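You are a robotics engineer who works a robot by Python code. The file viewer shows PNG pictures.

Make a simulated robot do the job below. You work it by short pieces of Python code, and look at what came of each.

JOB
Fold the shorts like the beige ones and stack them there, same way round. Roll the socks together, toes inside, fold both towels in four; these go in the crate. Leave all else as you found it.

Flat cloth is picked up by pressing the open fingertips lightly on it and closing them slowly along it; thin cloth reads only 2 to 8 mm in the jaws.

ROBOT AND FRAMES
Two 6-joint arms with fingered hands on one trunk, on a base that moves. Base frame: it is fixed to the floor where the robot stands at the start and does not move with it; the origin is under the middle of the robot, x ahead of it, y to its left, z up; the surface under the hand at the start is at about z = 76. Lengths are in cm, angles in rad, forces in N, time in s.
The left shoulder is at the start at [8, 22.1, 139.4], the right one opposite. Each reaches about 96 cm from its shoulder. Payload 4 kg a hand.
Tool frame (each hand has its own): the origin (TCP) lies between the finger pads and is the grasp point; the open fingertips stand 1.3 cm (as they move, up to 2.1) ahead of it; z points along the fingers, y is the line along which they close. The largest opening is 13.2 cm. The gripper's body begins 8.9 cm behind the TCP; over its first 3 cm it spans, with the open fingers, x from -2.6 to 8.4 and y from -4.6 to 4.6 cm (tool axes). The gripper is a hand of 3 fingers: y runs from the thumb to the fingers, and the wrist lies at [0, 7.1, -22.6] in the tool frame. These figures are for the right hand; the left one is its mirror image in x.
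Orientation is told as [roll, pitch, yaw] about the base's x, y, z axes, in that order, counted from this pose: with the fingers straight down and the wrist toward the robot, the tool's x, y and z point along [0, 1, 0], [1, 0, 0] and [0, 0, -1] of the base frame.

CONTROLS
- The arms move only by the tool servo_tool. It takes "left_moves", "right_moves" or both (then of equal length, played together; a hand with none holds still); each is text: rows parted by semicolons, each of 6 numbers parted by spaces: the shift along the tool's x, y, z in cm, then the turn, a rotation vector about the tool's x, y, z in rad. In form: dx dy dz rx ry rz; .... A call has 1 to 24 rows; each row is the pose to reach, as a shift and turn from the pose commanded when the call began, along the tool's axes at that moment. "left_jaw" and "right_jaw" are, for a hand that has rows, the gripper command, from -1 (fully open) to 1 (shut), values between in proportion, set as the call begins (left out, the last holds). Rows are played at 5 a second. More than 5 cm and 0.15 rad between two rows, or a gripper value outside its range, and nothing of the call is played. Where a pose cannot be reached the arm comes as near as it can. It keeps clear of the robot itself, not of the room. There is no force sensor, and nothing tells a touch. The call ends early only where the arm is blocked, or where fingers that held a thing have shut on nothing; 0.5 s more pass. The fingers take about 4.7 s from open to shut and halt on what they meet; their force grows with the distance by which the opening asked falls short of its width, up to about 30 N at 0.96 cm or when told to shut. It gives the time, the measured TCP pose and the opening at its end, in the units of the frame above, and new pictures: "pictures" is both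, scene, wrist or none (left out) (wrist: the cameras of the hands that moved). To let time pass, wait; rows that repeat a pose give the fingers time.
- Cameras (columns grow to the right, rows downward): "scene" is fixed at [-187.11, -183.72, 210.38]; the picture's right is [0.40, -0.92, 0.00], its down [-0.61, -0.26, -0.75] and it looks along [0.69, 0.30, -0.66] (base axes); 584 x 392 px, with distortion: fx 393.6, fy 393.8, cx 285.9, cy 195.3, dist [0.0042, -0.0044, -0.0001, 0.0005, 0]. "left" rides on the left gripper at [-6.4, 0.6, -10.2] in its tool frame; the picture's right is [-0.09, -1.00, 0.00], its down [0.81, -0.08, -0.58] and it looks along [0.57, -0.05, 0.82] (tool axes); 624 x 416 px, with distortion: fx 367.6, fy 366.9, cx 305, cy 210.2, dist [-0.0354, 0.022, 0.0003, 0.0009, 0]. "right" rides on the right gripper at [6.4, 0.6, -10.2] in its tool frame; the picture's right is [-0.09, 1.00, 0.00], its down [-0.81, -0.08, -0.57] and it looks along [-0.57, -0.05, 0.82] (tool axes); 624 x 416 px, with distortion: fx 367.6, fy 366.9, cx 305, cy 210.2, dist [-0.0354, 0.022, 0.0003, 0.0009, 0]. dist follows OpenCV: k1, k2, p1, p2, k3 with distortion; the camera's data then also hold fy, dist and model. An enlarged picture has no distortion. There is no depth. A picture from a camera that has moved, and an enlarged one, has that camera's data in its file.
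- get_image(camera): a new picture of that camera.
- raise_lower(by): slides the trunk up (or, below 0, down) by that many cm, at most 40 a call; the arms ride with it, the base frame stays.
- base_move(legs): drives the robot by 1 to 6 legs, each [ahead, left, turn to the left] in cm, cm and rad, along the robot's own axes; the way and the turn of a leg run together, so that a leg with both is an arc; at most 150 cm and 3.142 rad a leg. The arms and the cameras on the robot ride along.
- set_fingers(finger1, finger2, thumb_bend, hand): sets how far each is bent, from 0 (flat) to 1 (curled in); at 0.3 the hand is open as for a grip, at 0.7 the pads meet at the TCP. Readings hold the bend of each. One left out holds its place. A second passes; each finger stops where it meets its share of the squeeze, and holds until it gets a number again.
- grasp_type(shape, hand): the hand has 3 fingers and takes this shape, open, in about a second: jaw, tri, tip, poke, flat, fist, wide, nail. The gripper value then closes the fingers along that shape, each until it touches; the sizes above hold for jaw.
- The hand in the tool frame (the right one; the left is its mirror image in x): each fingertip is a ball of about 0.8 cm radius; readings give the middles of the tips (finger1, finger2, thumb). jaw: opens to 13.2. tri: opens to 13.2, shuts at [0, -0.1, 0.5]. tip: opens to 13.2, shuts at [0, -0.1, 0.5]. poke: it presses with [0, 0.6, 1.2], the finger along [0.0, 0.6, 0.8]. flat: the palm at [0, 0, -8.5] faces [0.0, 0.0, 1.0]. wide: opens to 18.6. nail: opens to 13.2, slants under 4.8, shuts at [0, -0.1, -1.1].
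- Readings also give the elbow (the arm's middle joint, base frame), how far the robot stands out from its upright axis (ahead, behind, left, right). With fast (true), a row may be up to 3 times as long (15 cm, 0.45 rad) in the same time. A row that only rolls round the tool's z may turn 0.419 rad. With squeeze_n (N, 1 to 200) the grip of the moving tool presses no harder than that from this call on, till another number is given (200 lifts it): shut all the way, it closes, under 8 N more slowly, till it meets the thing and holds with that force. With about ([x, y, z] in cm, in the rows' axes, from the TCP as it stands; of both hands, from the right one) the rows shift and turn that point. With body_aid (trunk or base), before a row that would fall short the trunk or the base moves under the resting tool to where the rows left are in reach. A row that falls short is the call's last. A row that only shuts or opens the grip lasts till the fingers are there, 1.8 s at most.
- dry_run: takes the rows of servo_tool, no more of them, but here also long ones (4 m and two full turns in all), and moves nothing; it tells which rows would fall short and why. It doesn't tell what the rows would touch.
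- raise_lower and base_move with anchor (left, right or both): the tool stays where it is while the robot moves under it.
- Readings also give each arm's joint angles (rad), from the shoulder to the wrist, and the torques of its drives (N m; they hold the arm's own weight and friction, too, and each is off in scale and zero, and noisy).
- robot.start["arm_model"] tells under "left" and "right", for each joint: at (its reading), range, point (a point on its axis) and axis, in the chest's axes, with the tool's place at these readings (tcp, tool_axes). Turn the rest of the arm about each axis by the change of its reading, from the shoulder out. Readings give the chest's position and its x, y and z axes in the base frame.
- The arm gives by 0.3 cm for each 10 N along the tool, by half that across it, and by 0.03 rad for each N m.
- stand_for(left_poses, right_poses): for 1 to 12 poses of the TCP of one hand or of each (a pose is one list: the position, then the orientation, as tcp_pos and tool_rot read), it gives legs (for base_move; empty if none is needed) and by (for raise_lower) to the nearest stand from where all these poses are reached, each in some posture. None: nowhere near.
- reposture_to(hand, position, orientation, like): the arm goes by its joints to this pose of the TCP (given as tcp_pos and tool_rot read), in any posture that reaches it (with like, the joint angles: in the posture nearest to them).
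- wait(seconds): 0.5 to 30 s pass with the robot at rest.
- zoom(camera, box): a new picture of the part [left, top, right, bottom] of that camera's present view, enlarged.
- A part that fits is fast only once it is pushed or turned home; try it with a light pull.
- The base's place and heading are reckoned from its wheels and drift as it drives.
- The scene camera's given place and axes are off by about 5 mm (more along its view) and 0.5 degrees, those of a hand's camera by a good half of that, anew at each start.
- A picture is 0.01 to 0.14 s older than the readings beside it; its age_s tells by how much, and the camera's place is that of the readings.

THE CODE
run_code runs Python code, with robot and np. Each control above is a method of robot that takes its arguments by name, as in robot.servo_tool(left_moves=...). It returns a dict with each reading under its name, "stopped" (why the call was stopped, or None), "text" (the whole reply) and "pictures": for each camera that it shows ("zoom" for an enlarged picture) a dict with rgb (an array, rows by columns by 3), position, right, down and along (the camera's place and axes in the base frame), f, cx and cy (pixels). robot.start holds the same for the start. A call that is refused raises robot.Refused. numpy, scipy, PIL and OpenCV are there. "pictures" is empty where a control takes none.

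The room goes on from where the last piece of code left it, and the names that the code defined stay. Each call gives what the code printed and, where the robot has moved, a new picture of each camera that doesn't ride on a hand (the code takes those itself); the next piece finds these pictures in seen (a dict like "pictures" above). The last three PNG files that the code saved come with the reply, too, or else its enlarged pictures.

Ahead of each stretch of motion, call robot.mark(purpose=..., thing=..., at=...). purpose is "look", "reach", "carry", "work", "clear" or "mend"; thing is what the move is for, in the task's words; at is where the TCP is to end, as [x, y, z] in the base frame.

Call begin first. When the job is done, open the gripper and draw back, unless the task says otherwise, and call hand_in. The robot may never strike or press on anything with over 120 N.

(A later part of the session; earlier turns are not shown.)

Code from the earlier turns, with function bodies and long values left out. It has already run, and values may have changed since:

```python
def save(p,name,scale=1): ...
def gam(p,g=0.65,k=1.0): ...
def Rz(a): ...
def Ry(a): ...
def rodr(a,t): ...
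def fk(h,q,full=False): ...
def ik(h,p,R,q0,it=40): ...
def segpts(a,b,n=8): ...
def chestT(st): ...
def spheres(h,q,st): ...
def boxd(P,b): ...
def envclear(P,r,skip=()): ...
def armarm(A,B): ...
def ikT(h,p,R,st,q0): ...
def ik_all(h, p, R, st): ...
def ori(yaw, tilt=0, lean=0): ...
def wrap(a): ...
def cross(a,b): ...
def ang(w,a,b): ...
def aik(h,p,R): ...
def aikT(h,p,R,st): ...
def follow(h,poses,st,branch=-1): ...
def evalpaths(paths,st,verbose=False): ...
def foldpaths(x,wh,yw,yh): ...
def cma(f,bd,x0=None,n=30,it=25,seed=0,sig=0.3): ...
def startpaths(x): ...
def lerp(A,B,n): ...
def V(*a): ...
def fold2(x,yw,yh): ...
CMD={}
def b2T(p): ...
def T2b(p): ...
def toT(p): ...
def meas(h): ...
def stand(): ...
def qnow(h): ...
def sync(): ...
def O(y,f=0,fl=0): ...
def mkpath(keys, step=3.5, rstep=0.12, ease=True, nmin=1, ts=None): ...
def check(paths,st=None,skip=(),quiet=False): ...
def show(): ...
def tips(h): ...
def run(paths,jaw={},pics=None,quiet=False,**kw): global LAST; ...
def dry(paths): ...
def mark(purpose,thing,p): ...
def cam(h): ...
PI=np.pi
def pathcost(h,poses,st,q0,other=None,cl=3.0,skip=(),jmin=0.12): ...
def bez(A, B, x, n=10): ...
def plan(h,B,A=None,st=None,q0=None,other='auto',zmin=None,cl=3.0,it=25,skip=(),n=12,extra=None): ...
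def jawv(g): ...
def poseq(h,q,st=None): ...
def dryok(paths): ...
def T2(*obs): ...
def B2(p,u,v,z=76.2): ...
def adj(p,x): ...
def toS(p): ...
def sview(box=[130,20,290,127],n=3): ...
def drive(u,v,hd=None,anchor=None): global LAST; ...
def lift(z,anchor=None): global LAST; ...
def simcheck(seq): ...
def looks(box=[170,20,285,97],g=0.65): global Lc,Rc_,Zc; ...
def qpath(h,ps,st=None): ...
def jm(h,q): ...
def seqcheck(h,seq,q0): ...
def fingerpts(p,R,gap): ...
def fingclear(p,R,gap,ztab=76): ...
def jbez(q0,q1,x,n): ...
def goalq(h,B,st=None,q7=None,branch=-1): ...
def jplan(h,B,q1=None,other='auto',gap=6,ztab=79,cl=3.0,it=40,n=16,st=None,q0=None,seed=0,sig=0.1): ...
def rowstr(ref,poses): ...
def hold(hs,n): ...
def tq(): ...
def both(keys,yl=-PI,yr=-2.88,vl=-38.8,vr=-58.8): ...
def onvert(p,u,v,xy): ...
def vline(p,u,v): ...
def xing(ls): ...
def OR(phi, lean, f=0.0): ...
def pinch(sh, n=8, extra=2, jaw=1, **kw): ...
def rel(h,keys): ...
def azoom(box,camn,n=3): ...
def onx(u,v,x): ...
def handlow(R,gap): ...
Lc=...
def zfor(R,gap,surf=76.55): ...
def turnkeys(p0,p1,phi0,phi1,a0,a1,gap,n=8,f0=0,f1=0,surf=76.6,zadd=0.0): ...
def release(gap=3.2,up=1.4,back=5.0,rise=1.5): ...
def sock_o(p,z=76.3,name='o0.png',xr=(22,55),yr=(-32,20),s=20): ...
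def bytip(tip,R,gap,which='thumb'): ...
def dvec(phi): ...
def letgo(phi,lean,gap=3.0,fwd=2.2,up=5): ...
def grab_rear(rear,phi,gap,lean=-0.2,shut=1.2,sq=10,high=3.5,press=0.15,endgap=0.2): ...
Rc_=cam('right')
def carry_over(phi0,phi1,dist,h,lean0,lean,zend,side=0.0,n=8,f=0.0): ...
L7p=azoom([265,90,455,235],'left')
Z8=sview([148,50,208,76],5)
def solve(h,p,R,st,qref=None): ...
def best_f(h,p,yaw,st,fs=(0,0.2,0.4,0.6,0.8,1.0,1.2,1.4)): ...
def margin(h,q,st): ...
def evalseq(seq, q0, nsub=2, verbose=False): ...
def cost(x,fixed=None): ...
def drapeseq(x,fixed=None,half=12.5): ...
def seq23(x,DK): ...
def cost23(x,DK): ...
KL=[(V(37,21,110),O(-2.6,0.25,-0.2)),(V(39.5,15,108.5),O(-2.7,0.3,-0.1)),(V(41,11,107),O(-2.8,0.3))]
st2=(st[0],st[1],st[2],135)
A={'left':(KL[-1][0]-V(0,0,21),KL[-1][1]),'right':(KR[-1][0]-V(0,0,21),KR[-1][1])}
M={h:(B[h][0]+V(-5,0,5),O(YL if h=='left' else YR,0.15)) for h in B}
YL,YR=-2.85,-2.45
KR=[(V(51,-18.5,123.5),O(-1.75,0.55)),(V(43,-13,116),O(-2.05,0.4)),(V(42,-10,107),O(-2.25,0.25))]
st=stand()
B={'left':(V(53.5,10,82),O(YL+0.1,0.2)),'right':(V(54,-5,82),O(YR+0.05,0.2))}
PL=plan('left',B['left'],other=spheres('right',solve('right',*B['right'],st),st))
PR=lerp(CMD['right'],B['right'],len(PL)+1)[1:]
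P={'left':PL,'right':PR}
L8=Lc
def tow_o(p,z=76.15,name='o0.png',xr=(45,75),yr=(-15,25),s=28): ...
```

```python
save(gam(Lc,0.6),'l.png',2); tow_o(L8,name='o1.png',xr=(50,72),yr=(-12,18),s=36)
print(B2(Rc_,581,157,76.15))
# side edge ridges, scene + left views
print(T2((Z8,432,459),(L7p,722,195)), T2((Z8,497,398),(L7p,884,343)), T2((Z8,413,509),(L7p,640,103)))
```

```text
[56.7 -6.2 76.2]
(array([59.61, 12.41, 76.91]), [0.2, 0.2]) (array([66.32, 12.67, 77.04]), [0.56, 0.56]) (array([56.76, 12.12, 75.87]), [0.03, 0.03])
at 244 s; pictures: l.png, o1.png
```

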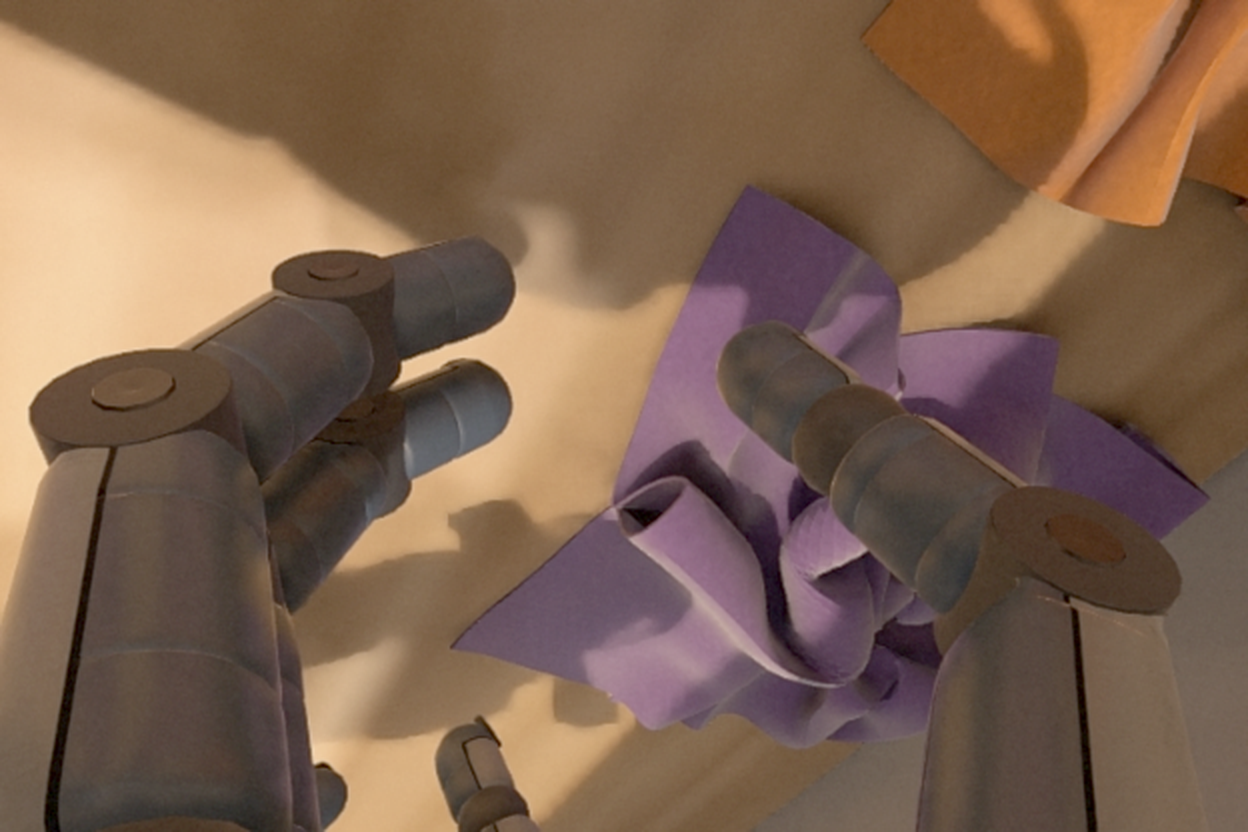

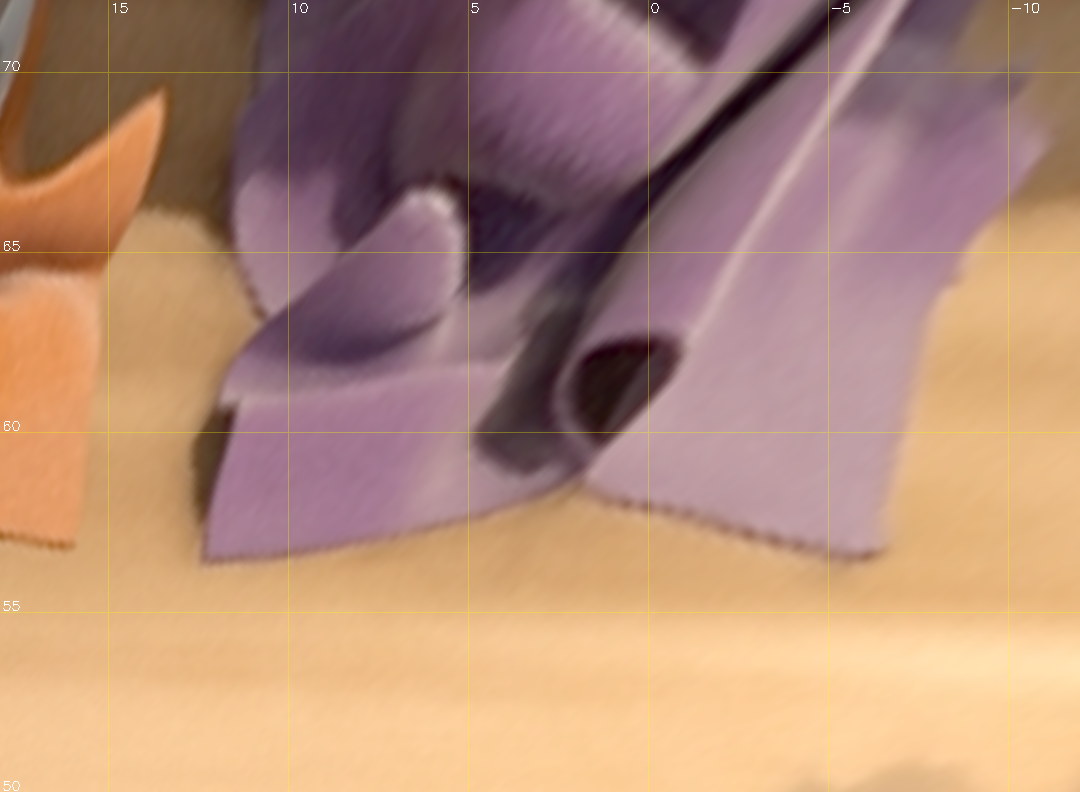

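```python
YL,YR=-2.9,-2.48
gl,gr=2.2,2.8
pl=V(59.25,10.05,77.4); pr=V(56.7,-6.25,77.4)+4.25*V(np.cos(0.6),np.sin(0.6),0)
RL=O(YL,-0.02); RR=Rz(YR+PI)@Ry(0.02)@ori(-PI)
print(pr)
K={'left':[(pl+V(-1.2,0,2.6),O(YL+0.03,0.05)),(pl,RL)],'right':[(pr+V(-1.2,-0.3,2.6),O(YR,0.05)),(pr,RR)]}
P=mkpath(K,step=1.4); check(P)
if dryok(P):
    mark('reach','purple towel',pl); run(P,jaw={'left':jawv(gl),'right':jawv(gr)})
looks([148,50,208,76]); print(tips('left').round(2),tips('right').round(2))
save(gam(Lc,0.55),'l.png',2); save(gam(Rc_,0.55),'r.png',2)
```

```text
[60.208 -3.85  77.4  ]
n 6 {'left': "jm 0.24@5 env (2.4, ('shelf', 14))@2 dq 0.08 qend [0.05, 0.27, 1.42, -0.24, -1.05, -2.76]", 'right': "jm 0.21@3 env (1.9, ('shelf', 14))@2 dq 0.15 qend [-0.53, 0.72, 0.68, 0.25, -0.76, 2.75]"} armarm 4.6@5
left [59.2   9.91 77.56] err [-0.05 -0.14  0.16] [-0.001 -0.004 -0.002] gap 2.16 tipsZ [76.32 76.35 76.3 ]
right [60.18 -3.77 77.44] err [-0.03  0.08  0.04] [-0.001 -0.002  0.   ] gap 2.89 tipsZ [76.13 76.22 76.25]
stand [ -6.169  -7.994  -0.144 135.03 ] t 245.6 stopped None
[[56.99 10.62 77.12]
 [57.78  8.29 77.15]
 [60.98 10.35 77.1 ]] [[59.14 -6.06 76.93]
 [57.73 -4.2  77.02]
 [61.95 -2.41 77.05]]
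at 246 s; pictures: scene, z.png, l.png, r.png
```

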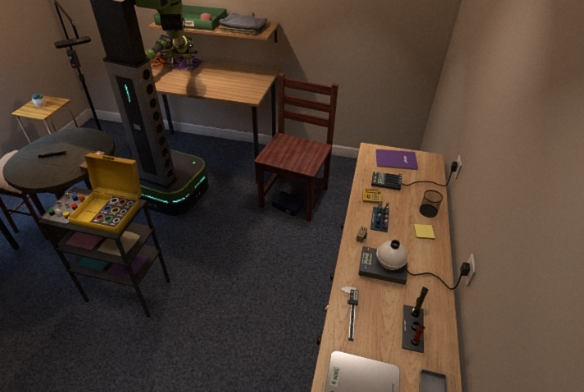

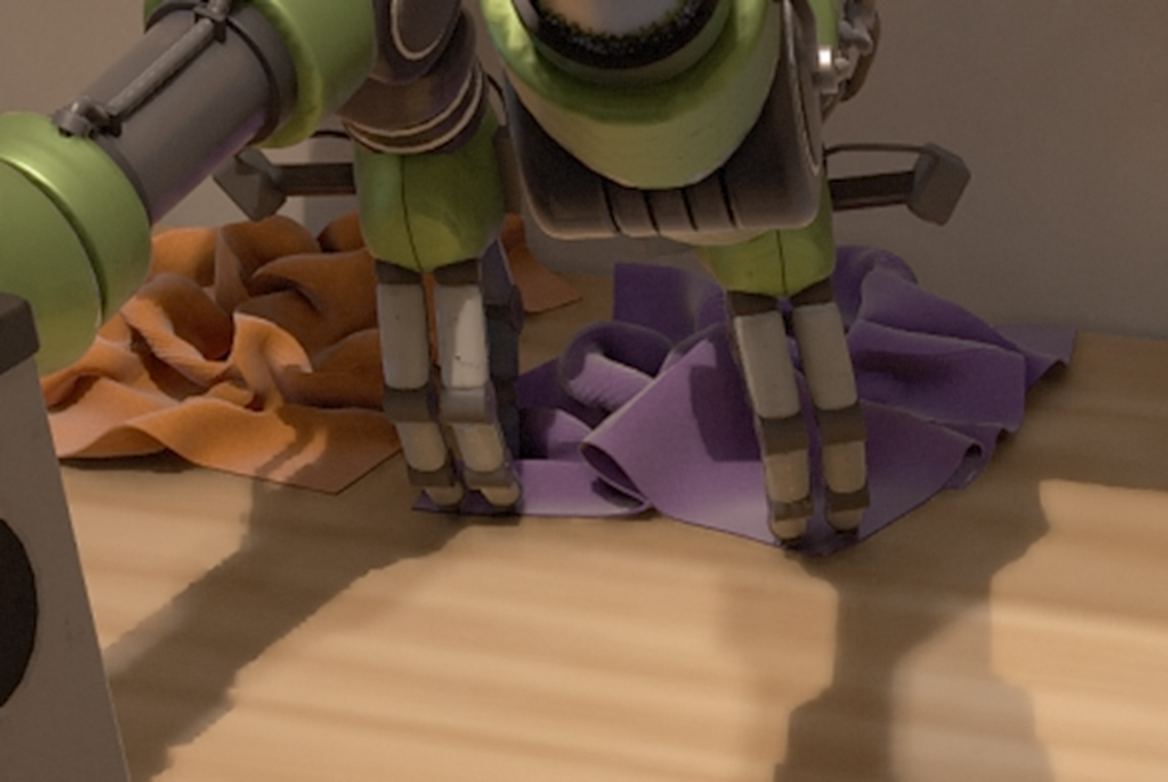

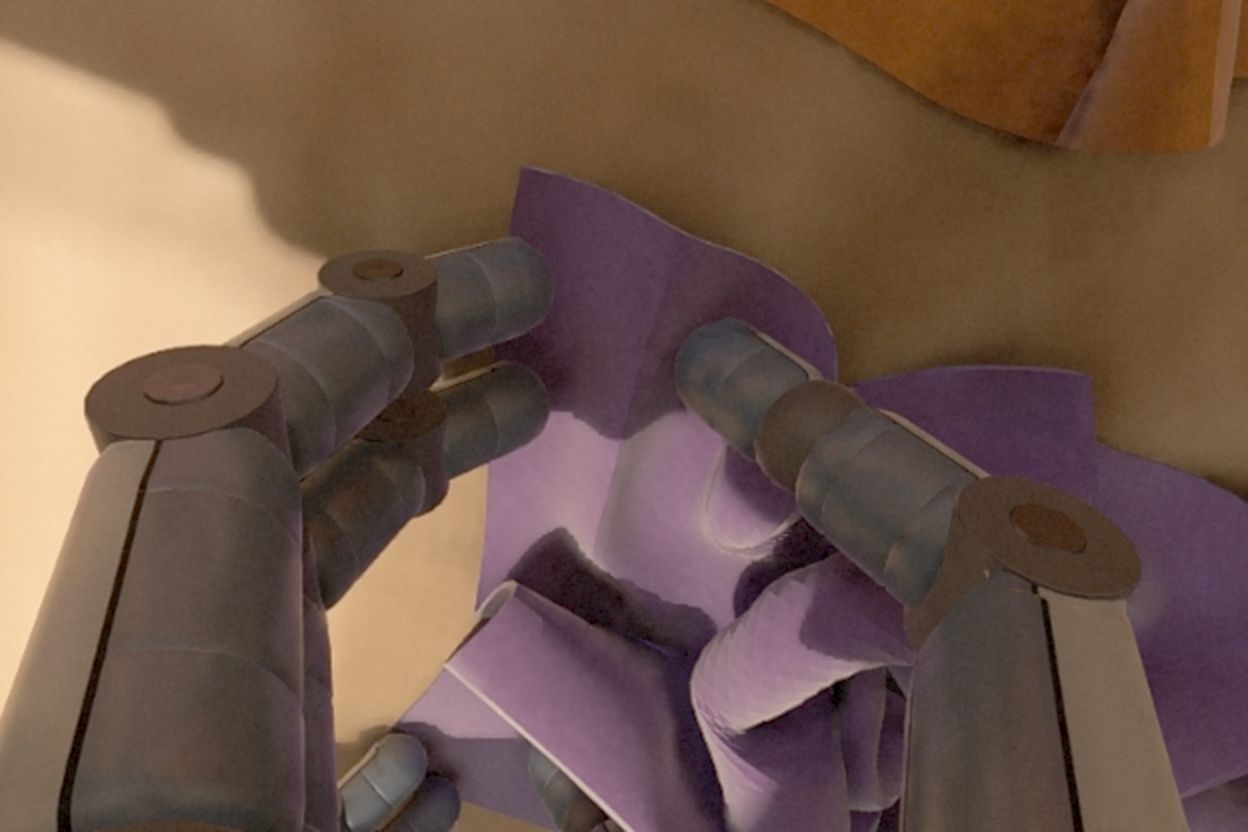

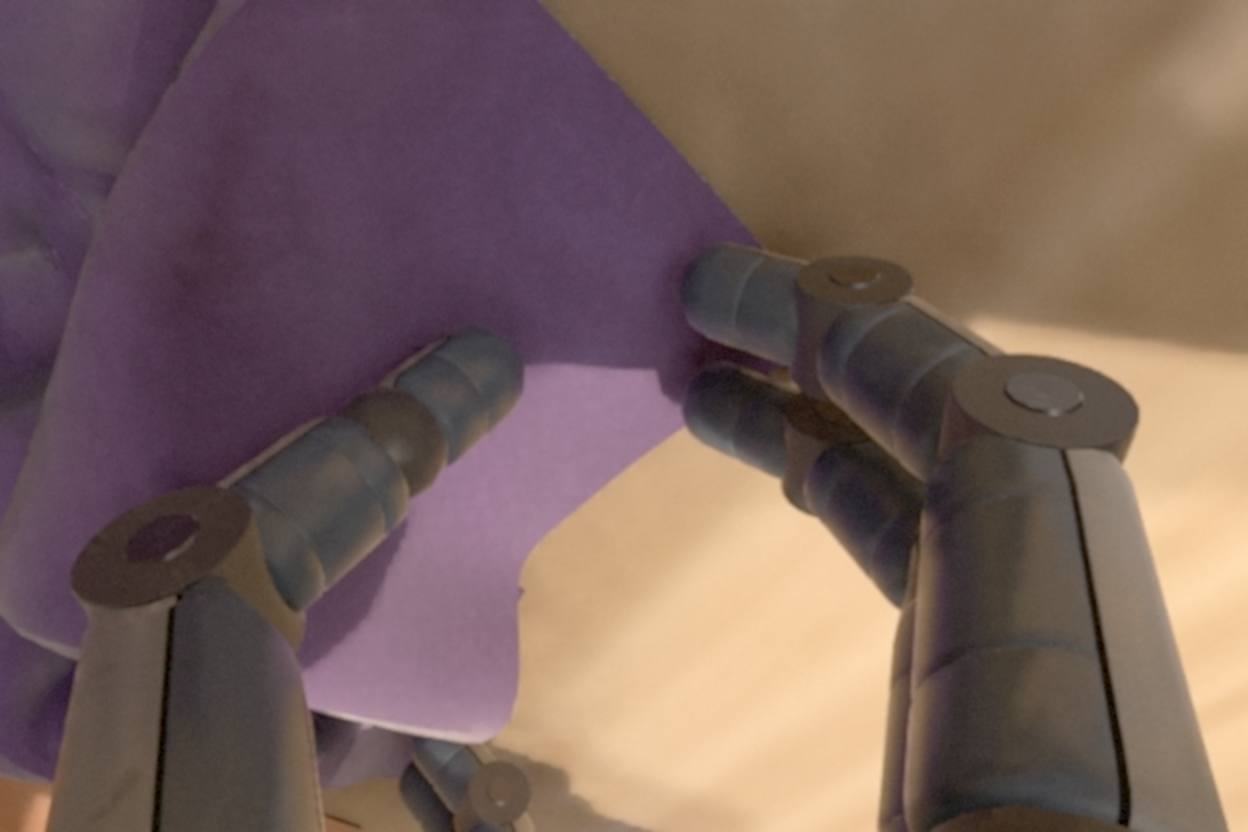

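```python
mark('reach','purple towel',CMD['left'][0])
run(hold(['left','right'],3),jaw={'left':0.97,'right':0.97},squeeze_n=12)
looks([148,50,208,76]); save(gam(Lc,0.55),'l.png',2); save(gam(Rc_,0.55),'r.png',2)
```

```text
left [59.25  9.87 77.6 ] err [-0.   -0.18  0.2 ] [-0.001 -0.003 -0.002] gap 0.0 tipsZ [76.21 76.31 76.4 ]
right [60.21 -3.79 77.5 ] err [0.01 0.06 0.1 ] [-0.001  0.001  0.   ] gap 0.0 tipsZ [76.24 76.09 76.18]
stand [ -6.172  -8.014  -0.144 135.02 ] t 247.9 stopped None
at 248 s; pictures: scene, z.png, l.png, r.png
```

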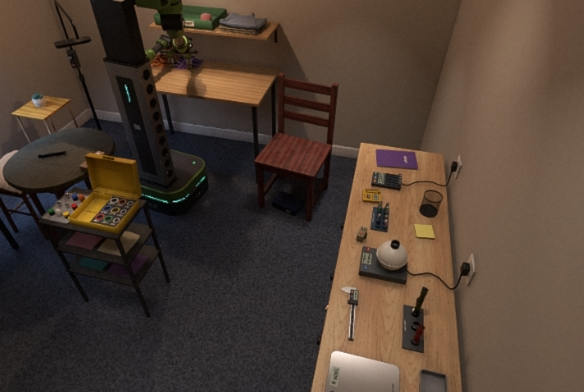

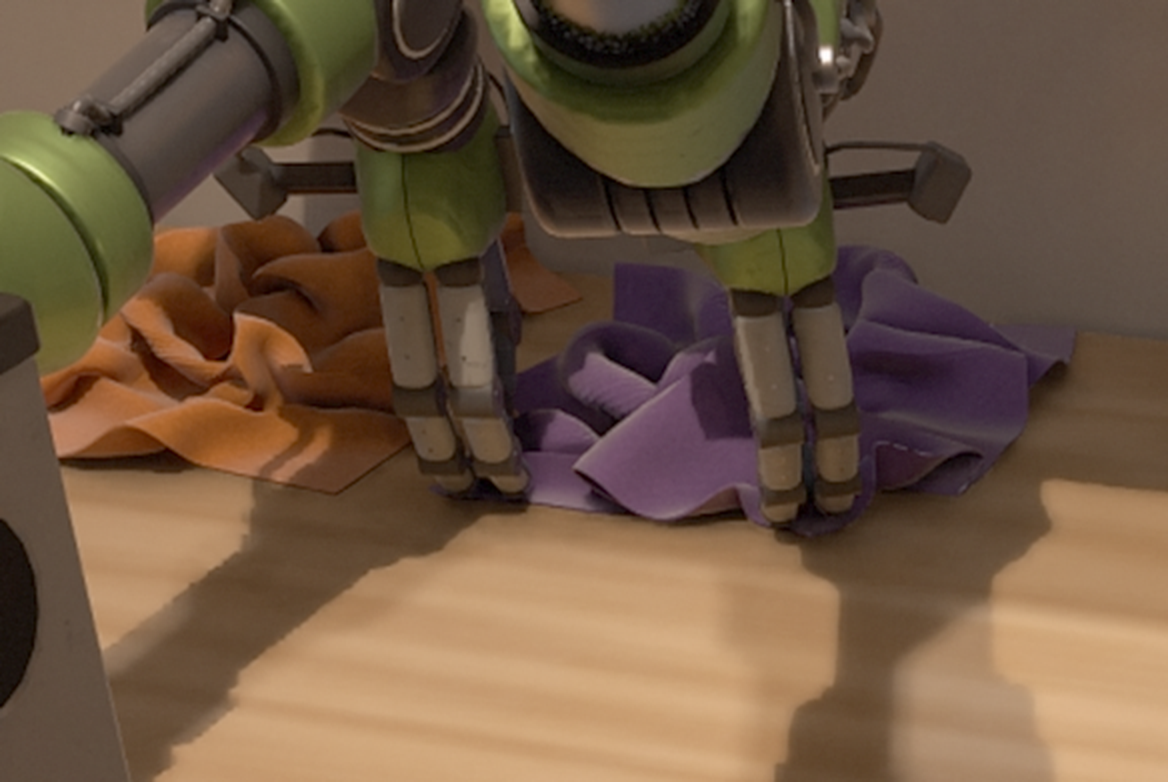

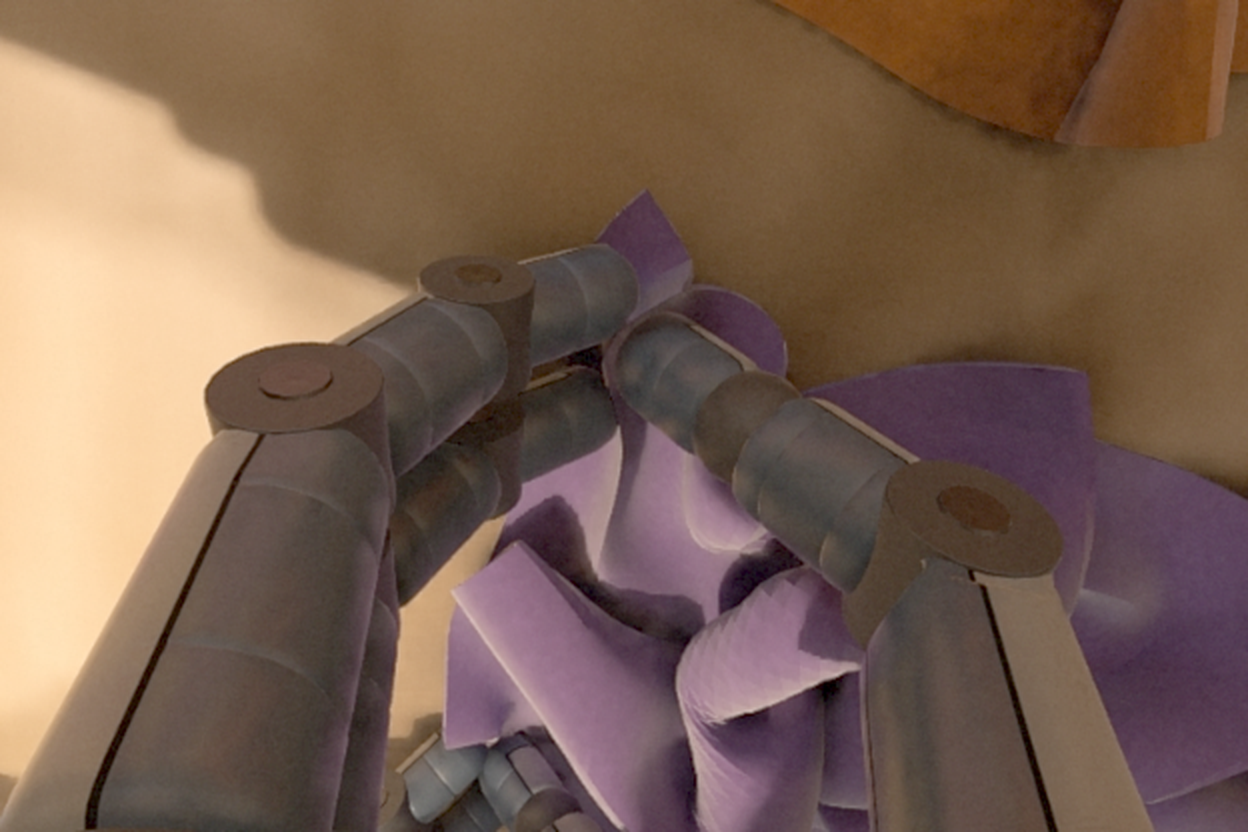

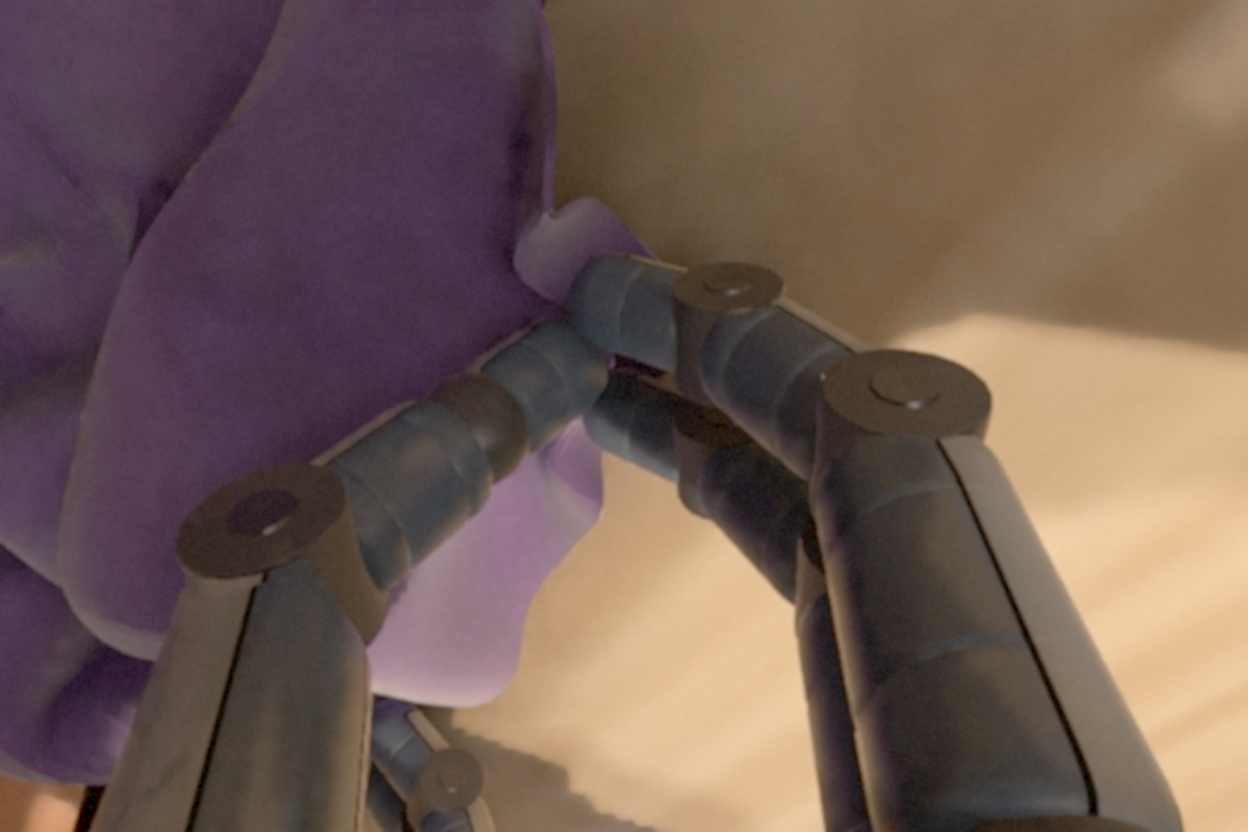

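```python
K={'left':[(pl+V(-1,0,1.6),O(YL,0.03)),(pl+V(-4,0,3.5),O(YL,0.12))],'right':[(pr+V(-1,-0.6,1.6),O(YR,0.03)),(pr+V(-4.6,-3,3.5),O(YR,0.12))]}
P=mkpath(K,step=1.3); check(P)
if dryok(P):
    mark('work','purple towel',K['left'][-1][0]); run(P)
looks([148,50,208,76]); save(gam(Lc,0.55),'l.png',2); save(gam(Rc_,0.55),'r.png',2)
```

```text
n 6 {'left': "jm 0.24@0 env (3.0, ('shelf', 14))@2 dq 0.06 qend [0.04, 0.08, 1.73, -0.27, -1.04, -2.74]", 'right': "jm 0.21@4 env (2.3, ('shelf', 14))@3 dq 0.13 qend [-0.53, 0.4, 1.3, 0.18, -0.92, 2.79]"} armarm 4.9@0
left [55.2   9.92 80.83] err [-0.05 -0.13 -0.07] [-0.004  0.003 -0.003] gap 0.0 tipsZ [79.35 79.53 79.73]
right [55.54 -6.87 80.75] err [-0.07 -0.02 -0.15] [-0.002  0.006 -0.001] gap 0.0 tipsZ [79.53 79.21 79.63]
stand [ -6.089  -7.996  -0.144 135.02 ] t 249.7 stopped None
at 250 s; pictures: scene, z.png, l.png, r.png
```

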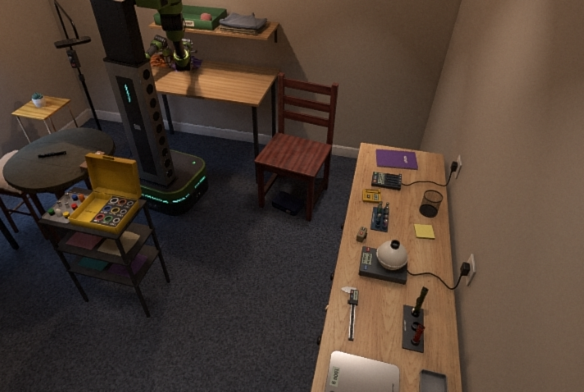

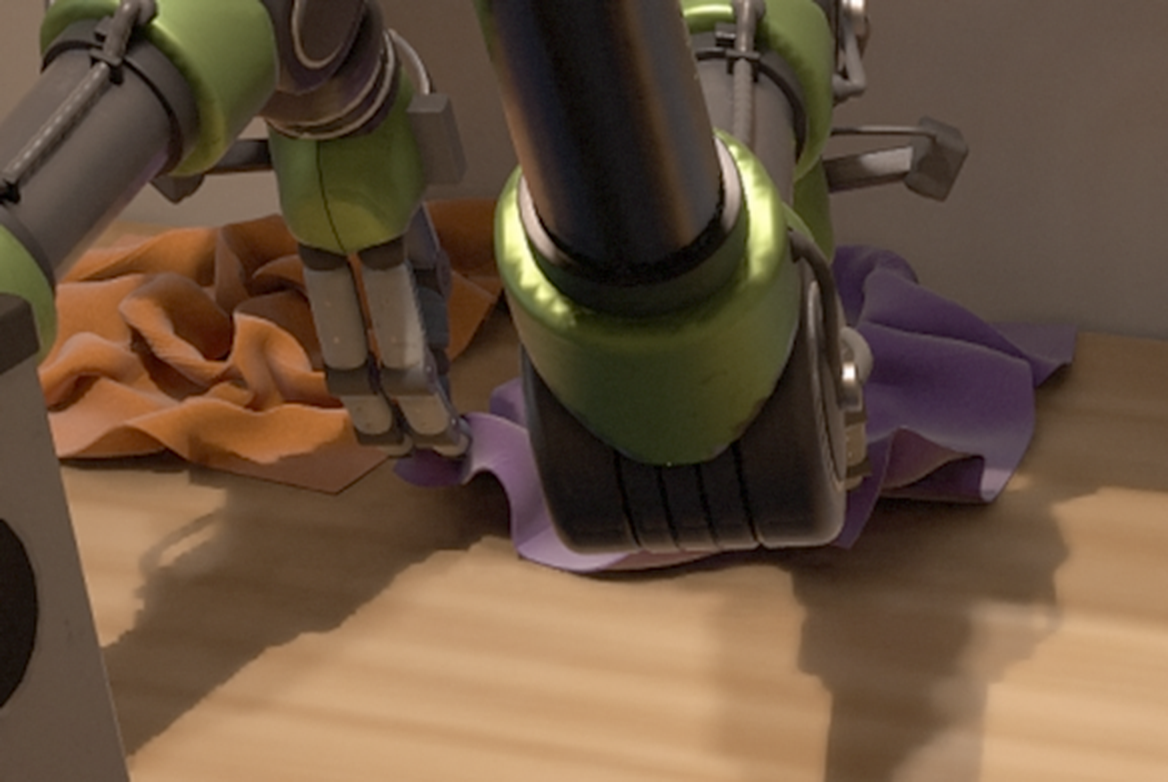

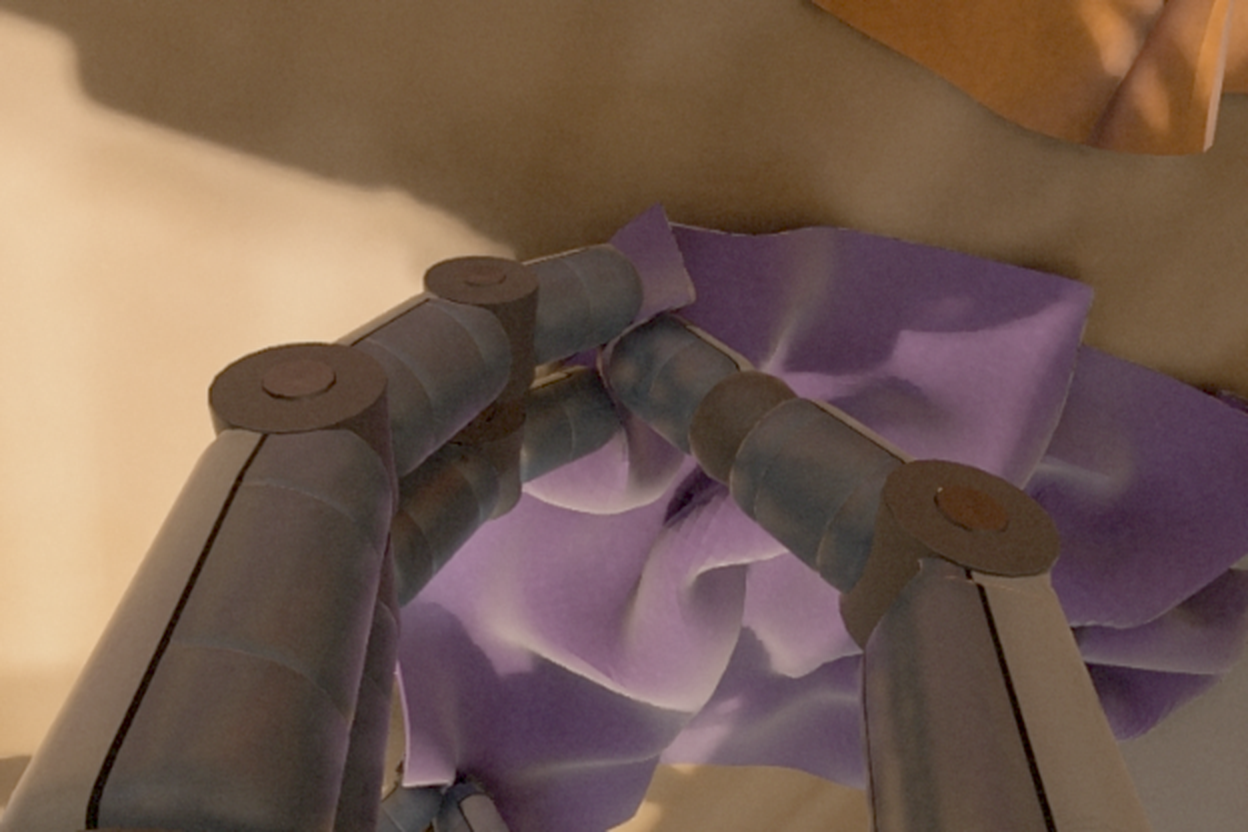

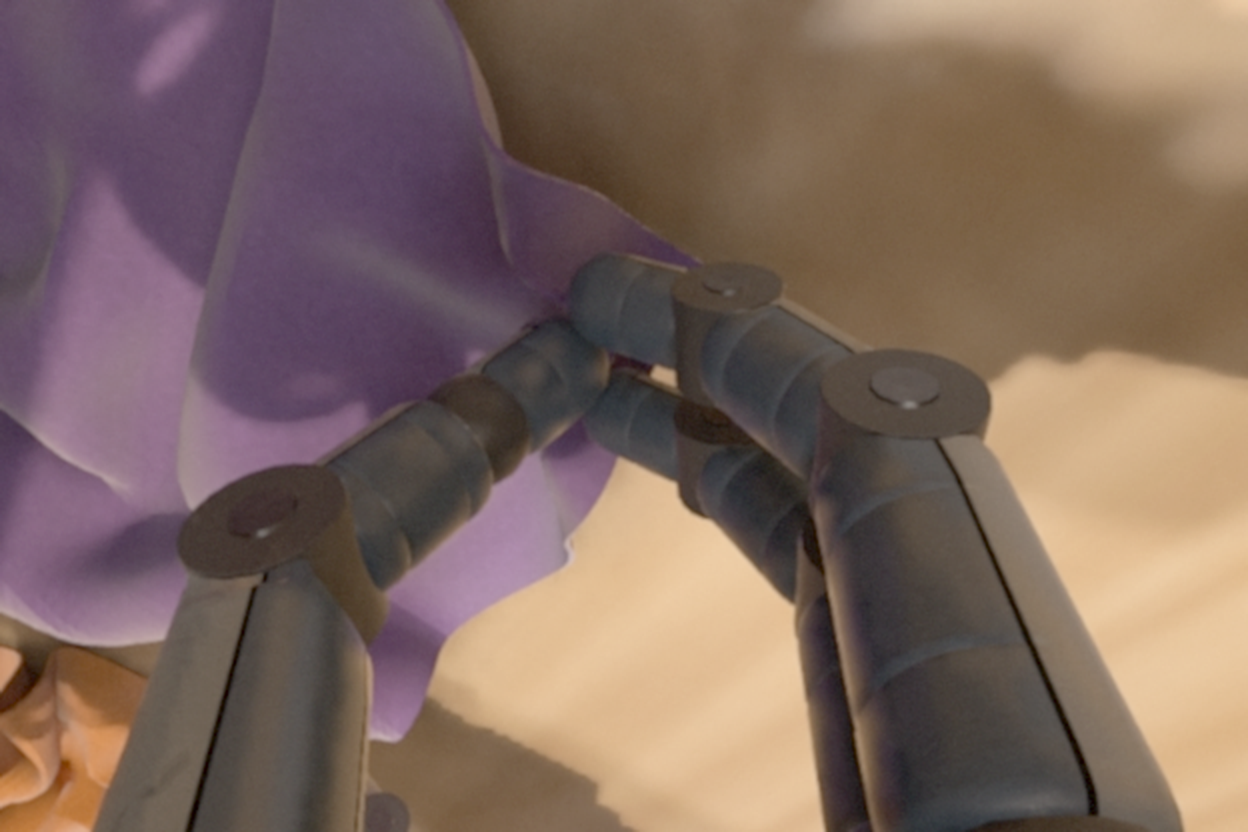

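```python
K={'left':[(V(47,7,85),O(YL,0.25)),(V(43,3,92),O(YL,0.25)),(V(41.5,-2,99),O(YL,0.25))],
   'right':[(V(47,-12,85),O(YR,0.25)),(V(43,-17.2,92),O(YR,0.25)),(V(41.5,-23,99),O(YR-0.05,0.25))]}
P=mkpath(K,step=2.6,ts=[1,2,3]); check(P)
if dryok(P):
    mark('work','purple towel',K['left'][-1][0]); run(P)
looks([150,25,240,85]); save(gam(Lc,0.55),'l.png',2); save(gam(Rc_,0.55),'r.png',2)
```

```text
n 12 {'left': "jm 0.17@11 env (5.2, ('shelf', 14))@0 dq 0.09 qend [-0.45, -0.04, 2.4, -0.61, -1.59, -2.55]", 'right': "jm 0.20@1 env (4.0, ('shelf', 14))@0 dq 0.13 qend [-0.27, 0.03, 2.33, 0.28, -1.49, 2.71]"} armarm 8.1@0
left [41.37 -2.06 99.  ] err [-0.13 -0.06  0.  ] [ 0.    -0.    -0.001] gap 0.0 tipsZ [97.46 97.68 98.02]
right [ 41.45 -23.08  98.89] err [-0.05 -0.08 -0.11] [-0.001  0.006  0.001] gap 0.0 tipsZ [97.72 97.22 97.86]
stand [ -6.222  -8.077  -0.144 135.02 ] t 252.9 stopped None
at 253 s; pictures: scene, z.png, l.png, r.png
```

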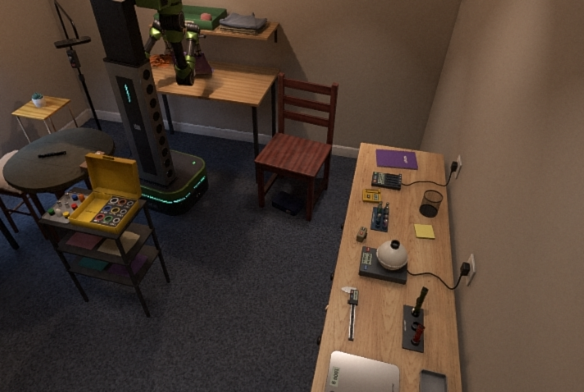

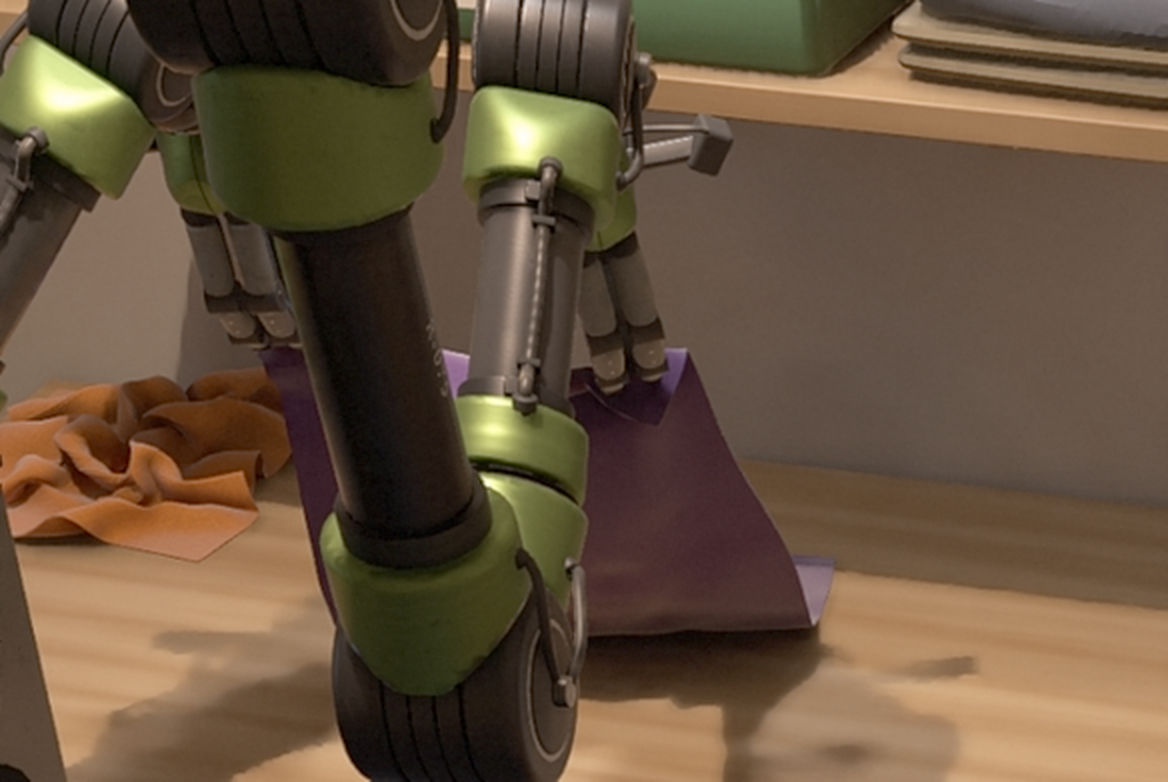

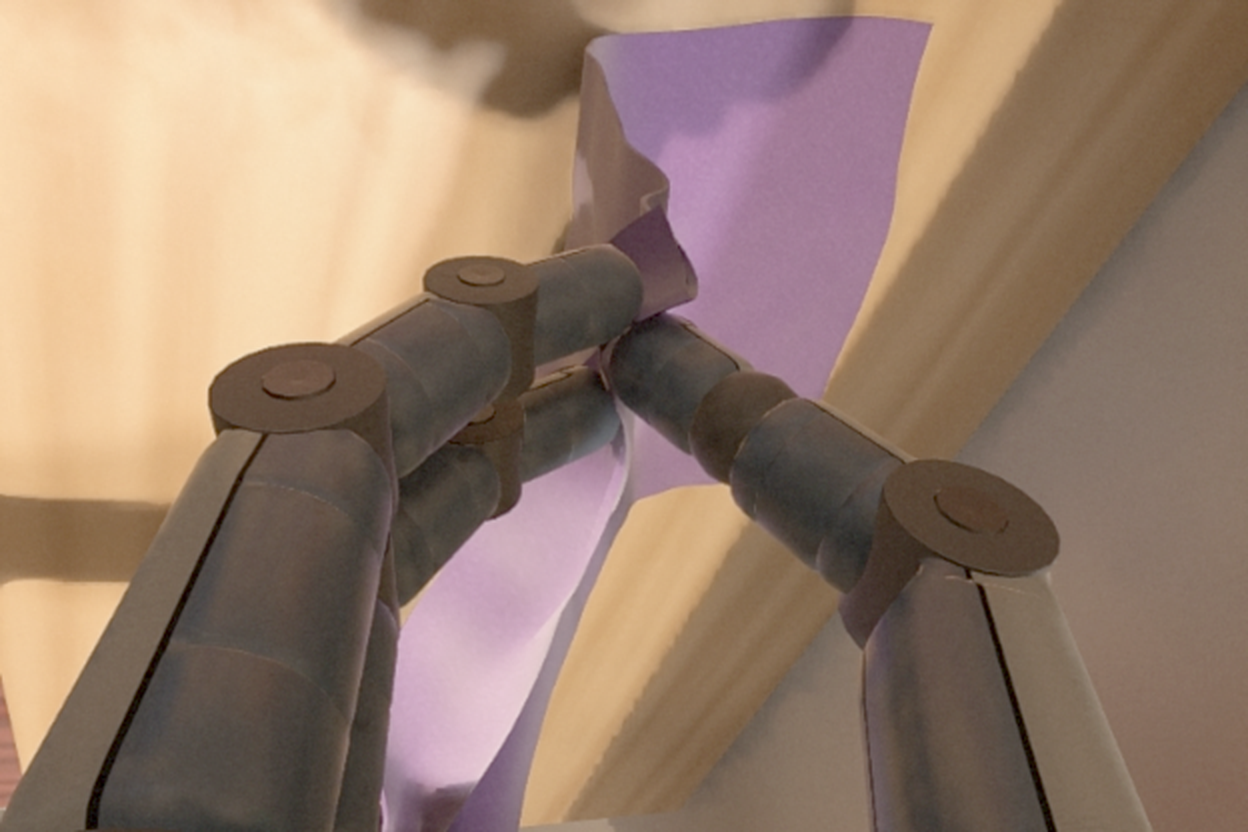

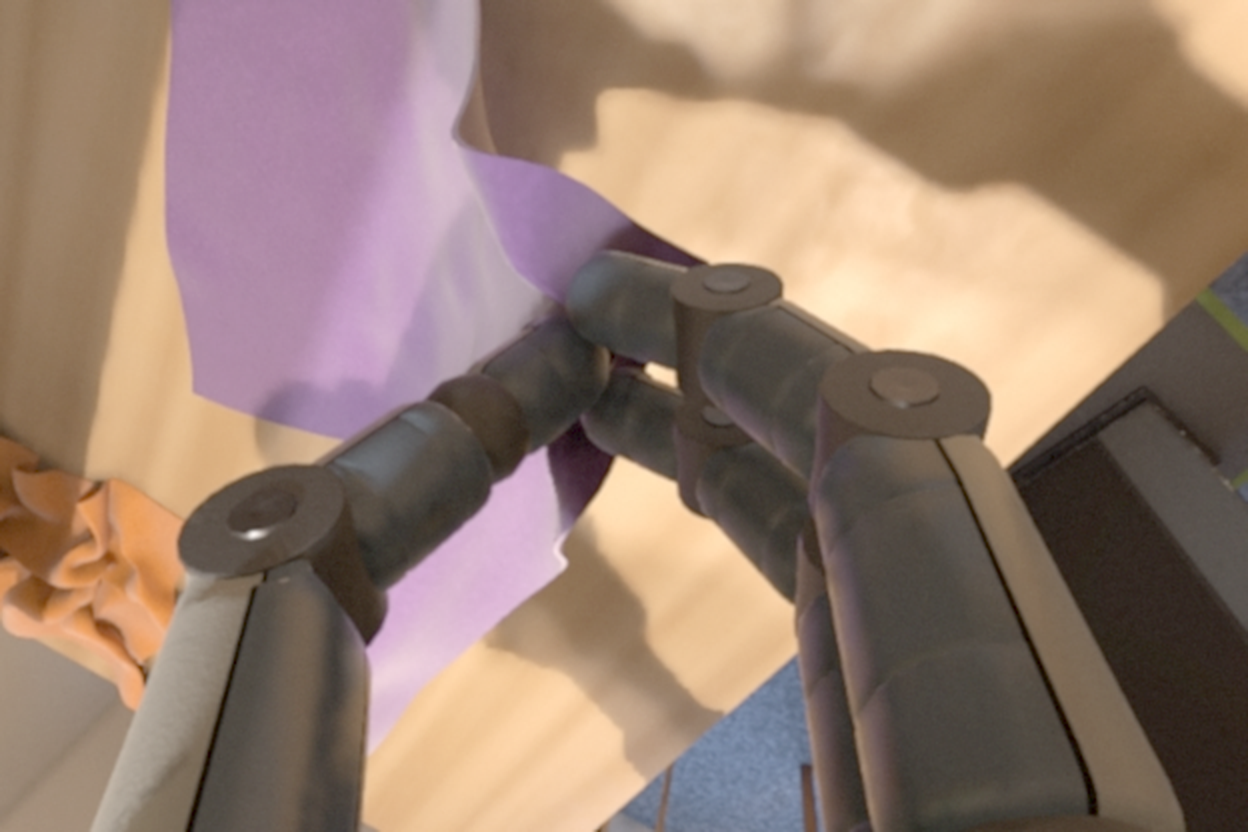

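```python
tow_o(Lc,name='o0.png',xr=(25,75),yr=(-40,20),s=18); tow_o(Rc_,name='o1.png',xr=(25,75),yr=(-40,20),s=18)
print('far-left',B2(Lc,932,23,76.15),B2(Rc_,193,392,76.15),'far-right',B2(Zc,834,559,76.15),'touch R',B2(Zc,812,628,76.3),'touch L',B2(Lc,590,42,76.5))
zz_=sview([165,40,225,80],4); save(gam(zz_,0.55),'c.png',2)
```

```text
far-left [60.5  4.8 76.2] [60.7  4.4 76.2] far-right [ 67.9 -21.6  76.2] touch R [ 58.1 -24.3  76.3] touch L [45.6 -0.4 76.5]
at 253 s; pictures: o0.png, o1.png, c.png
```

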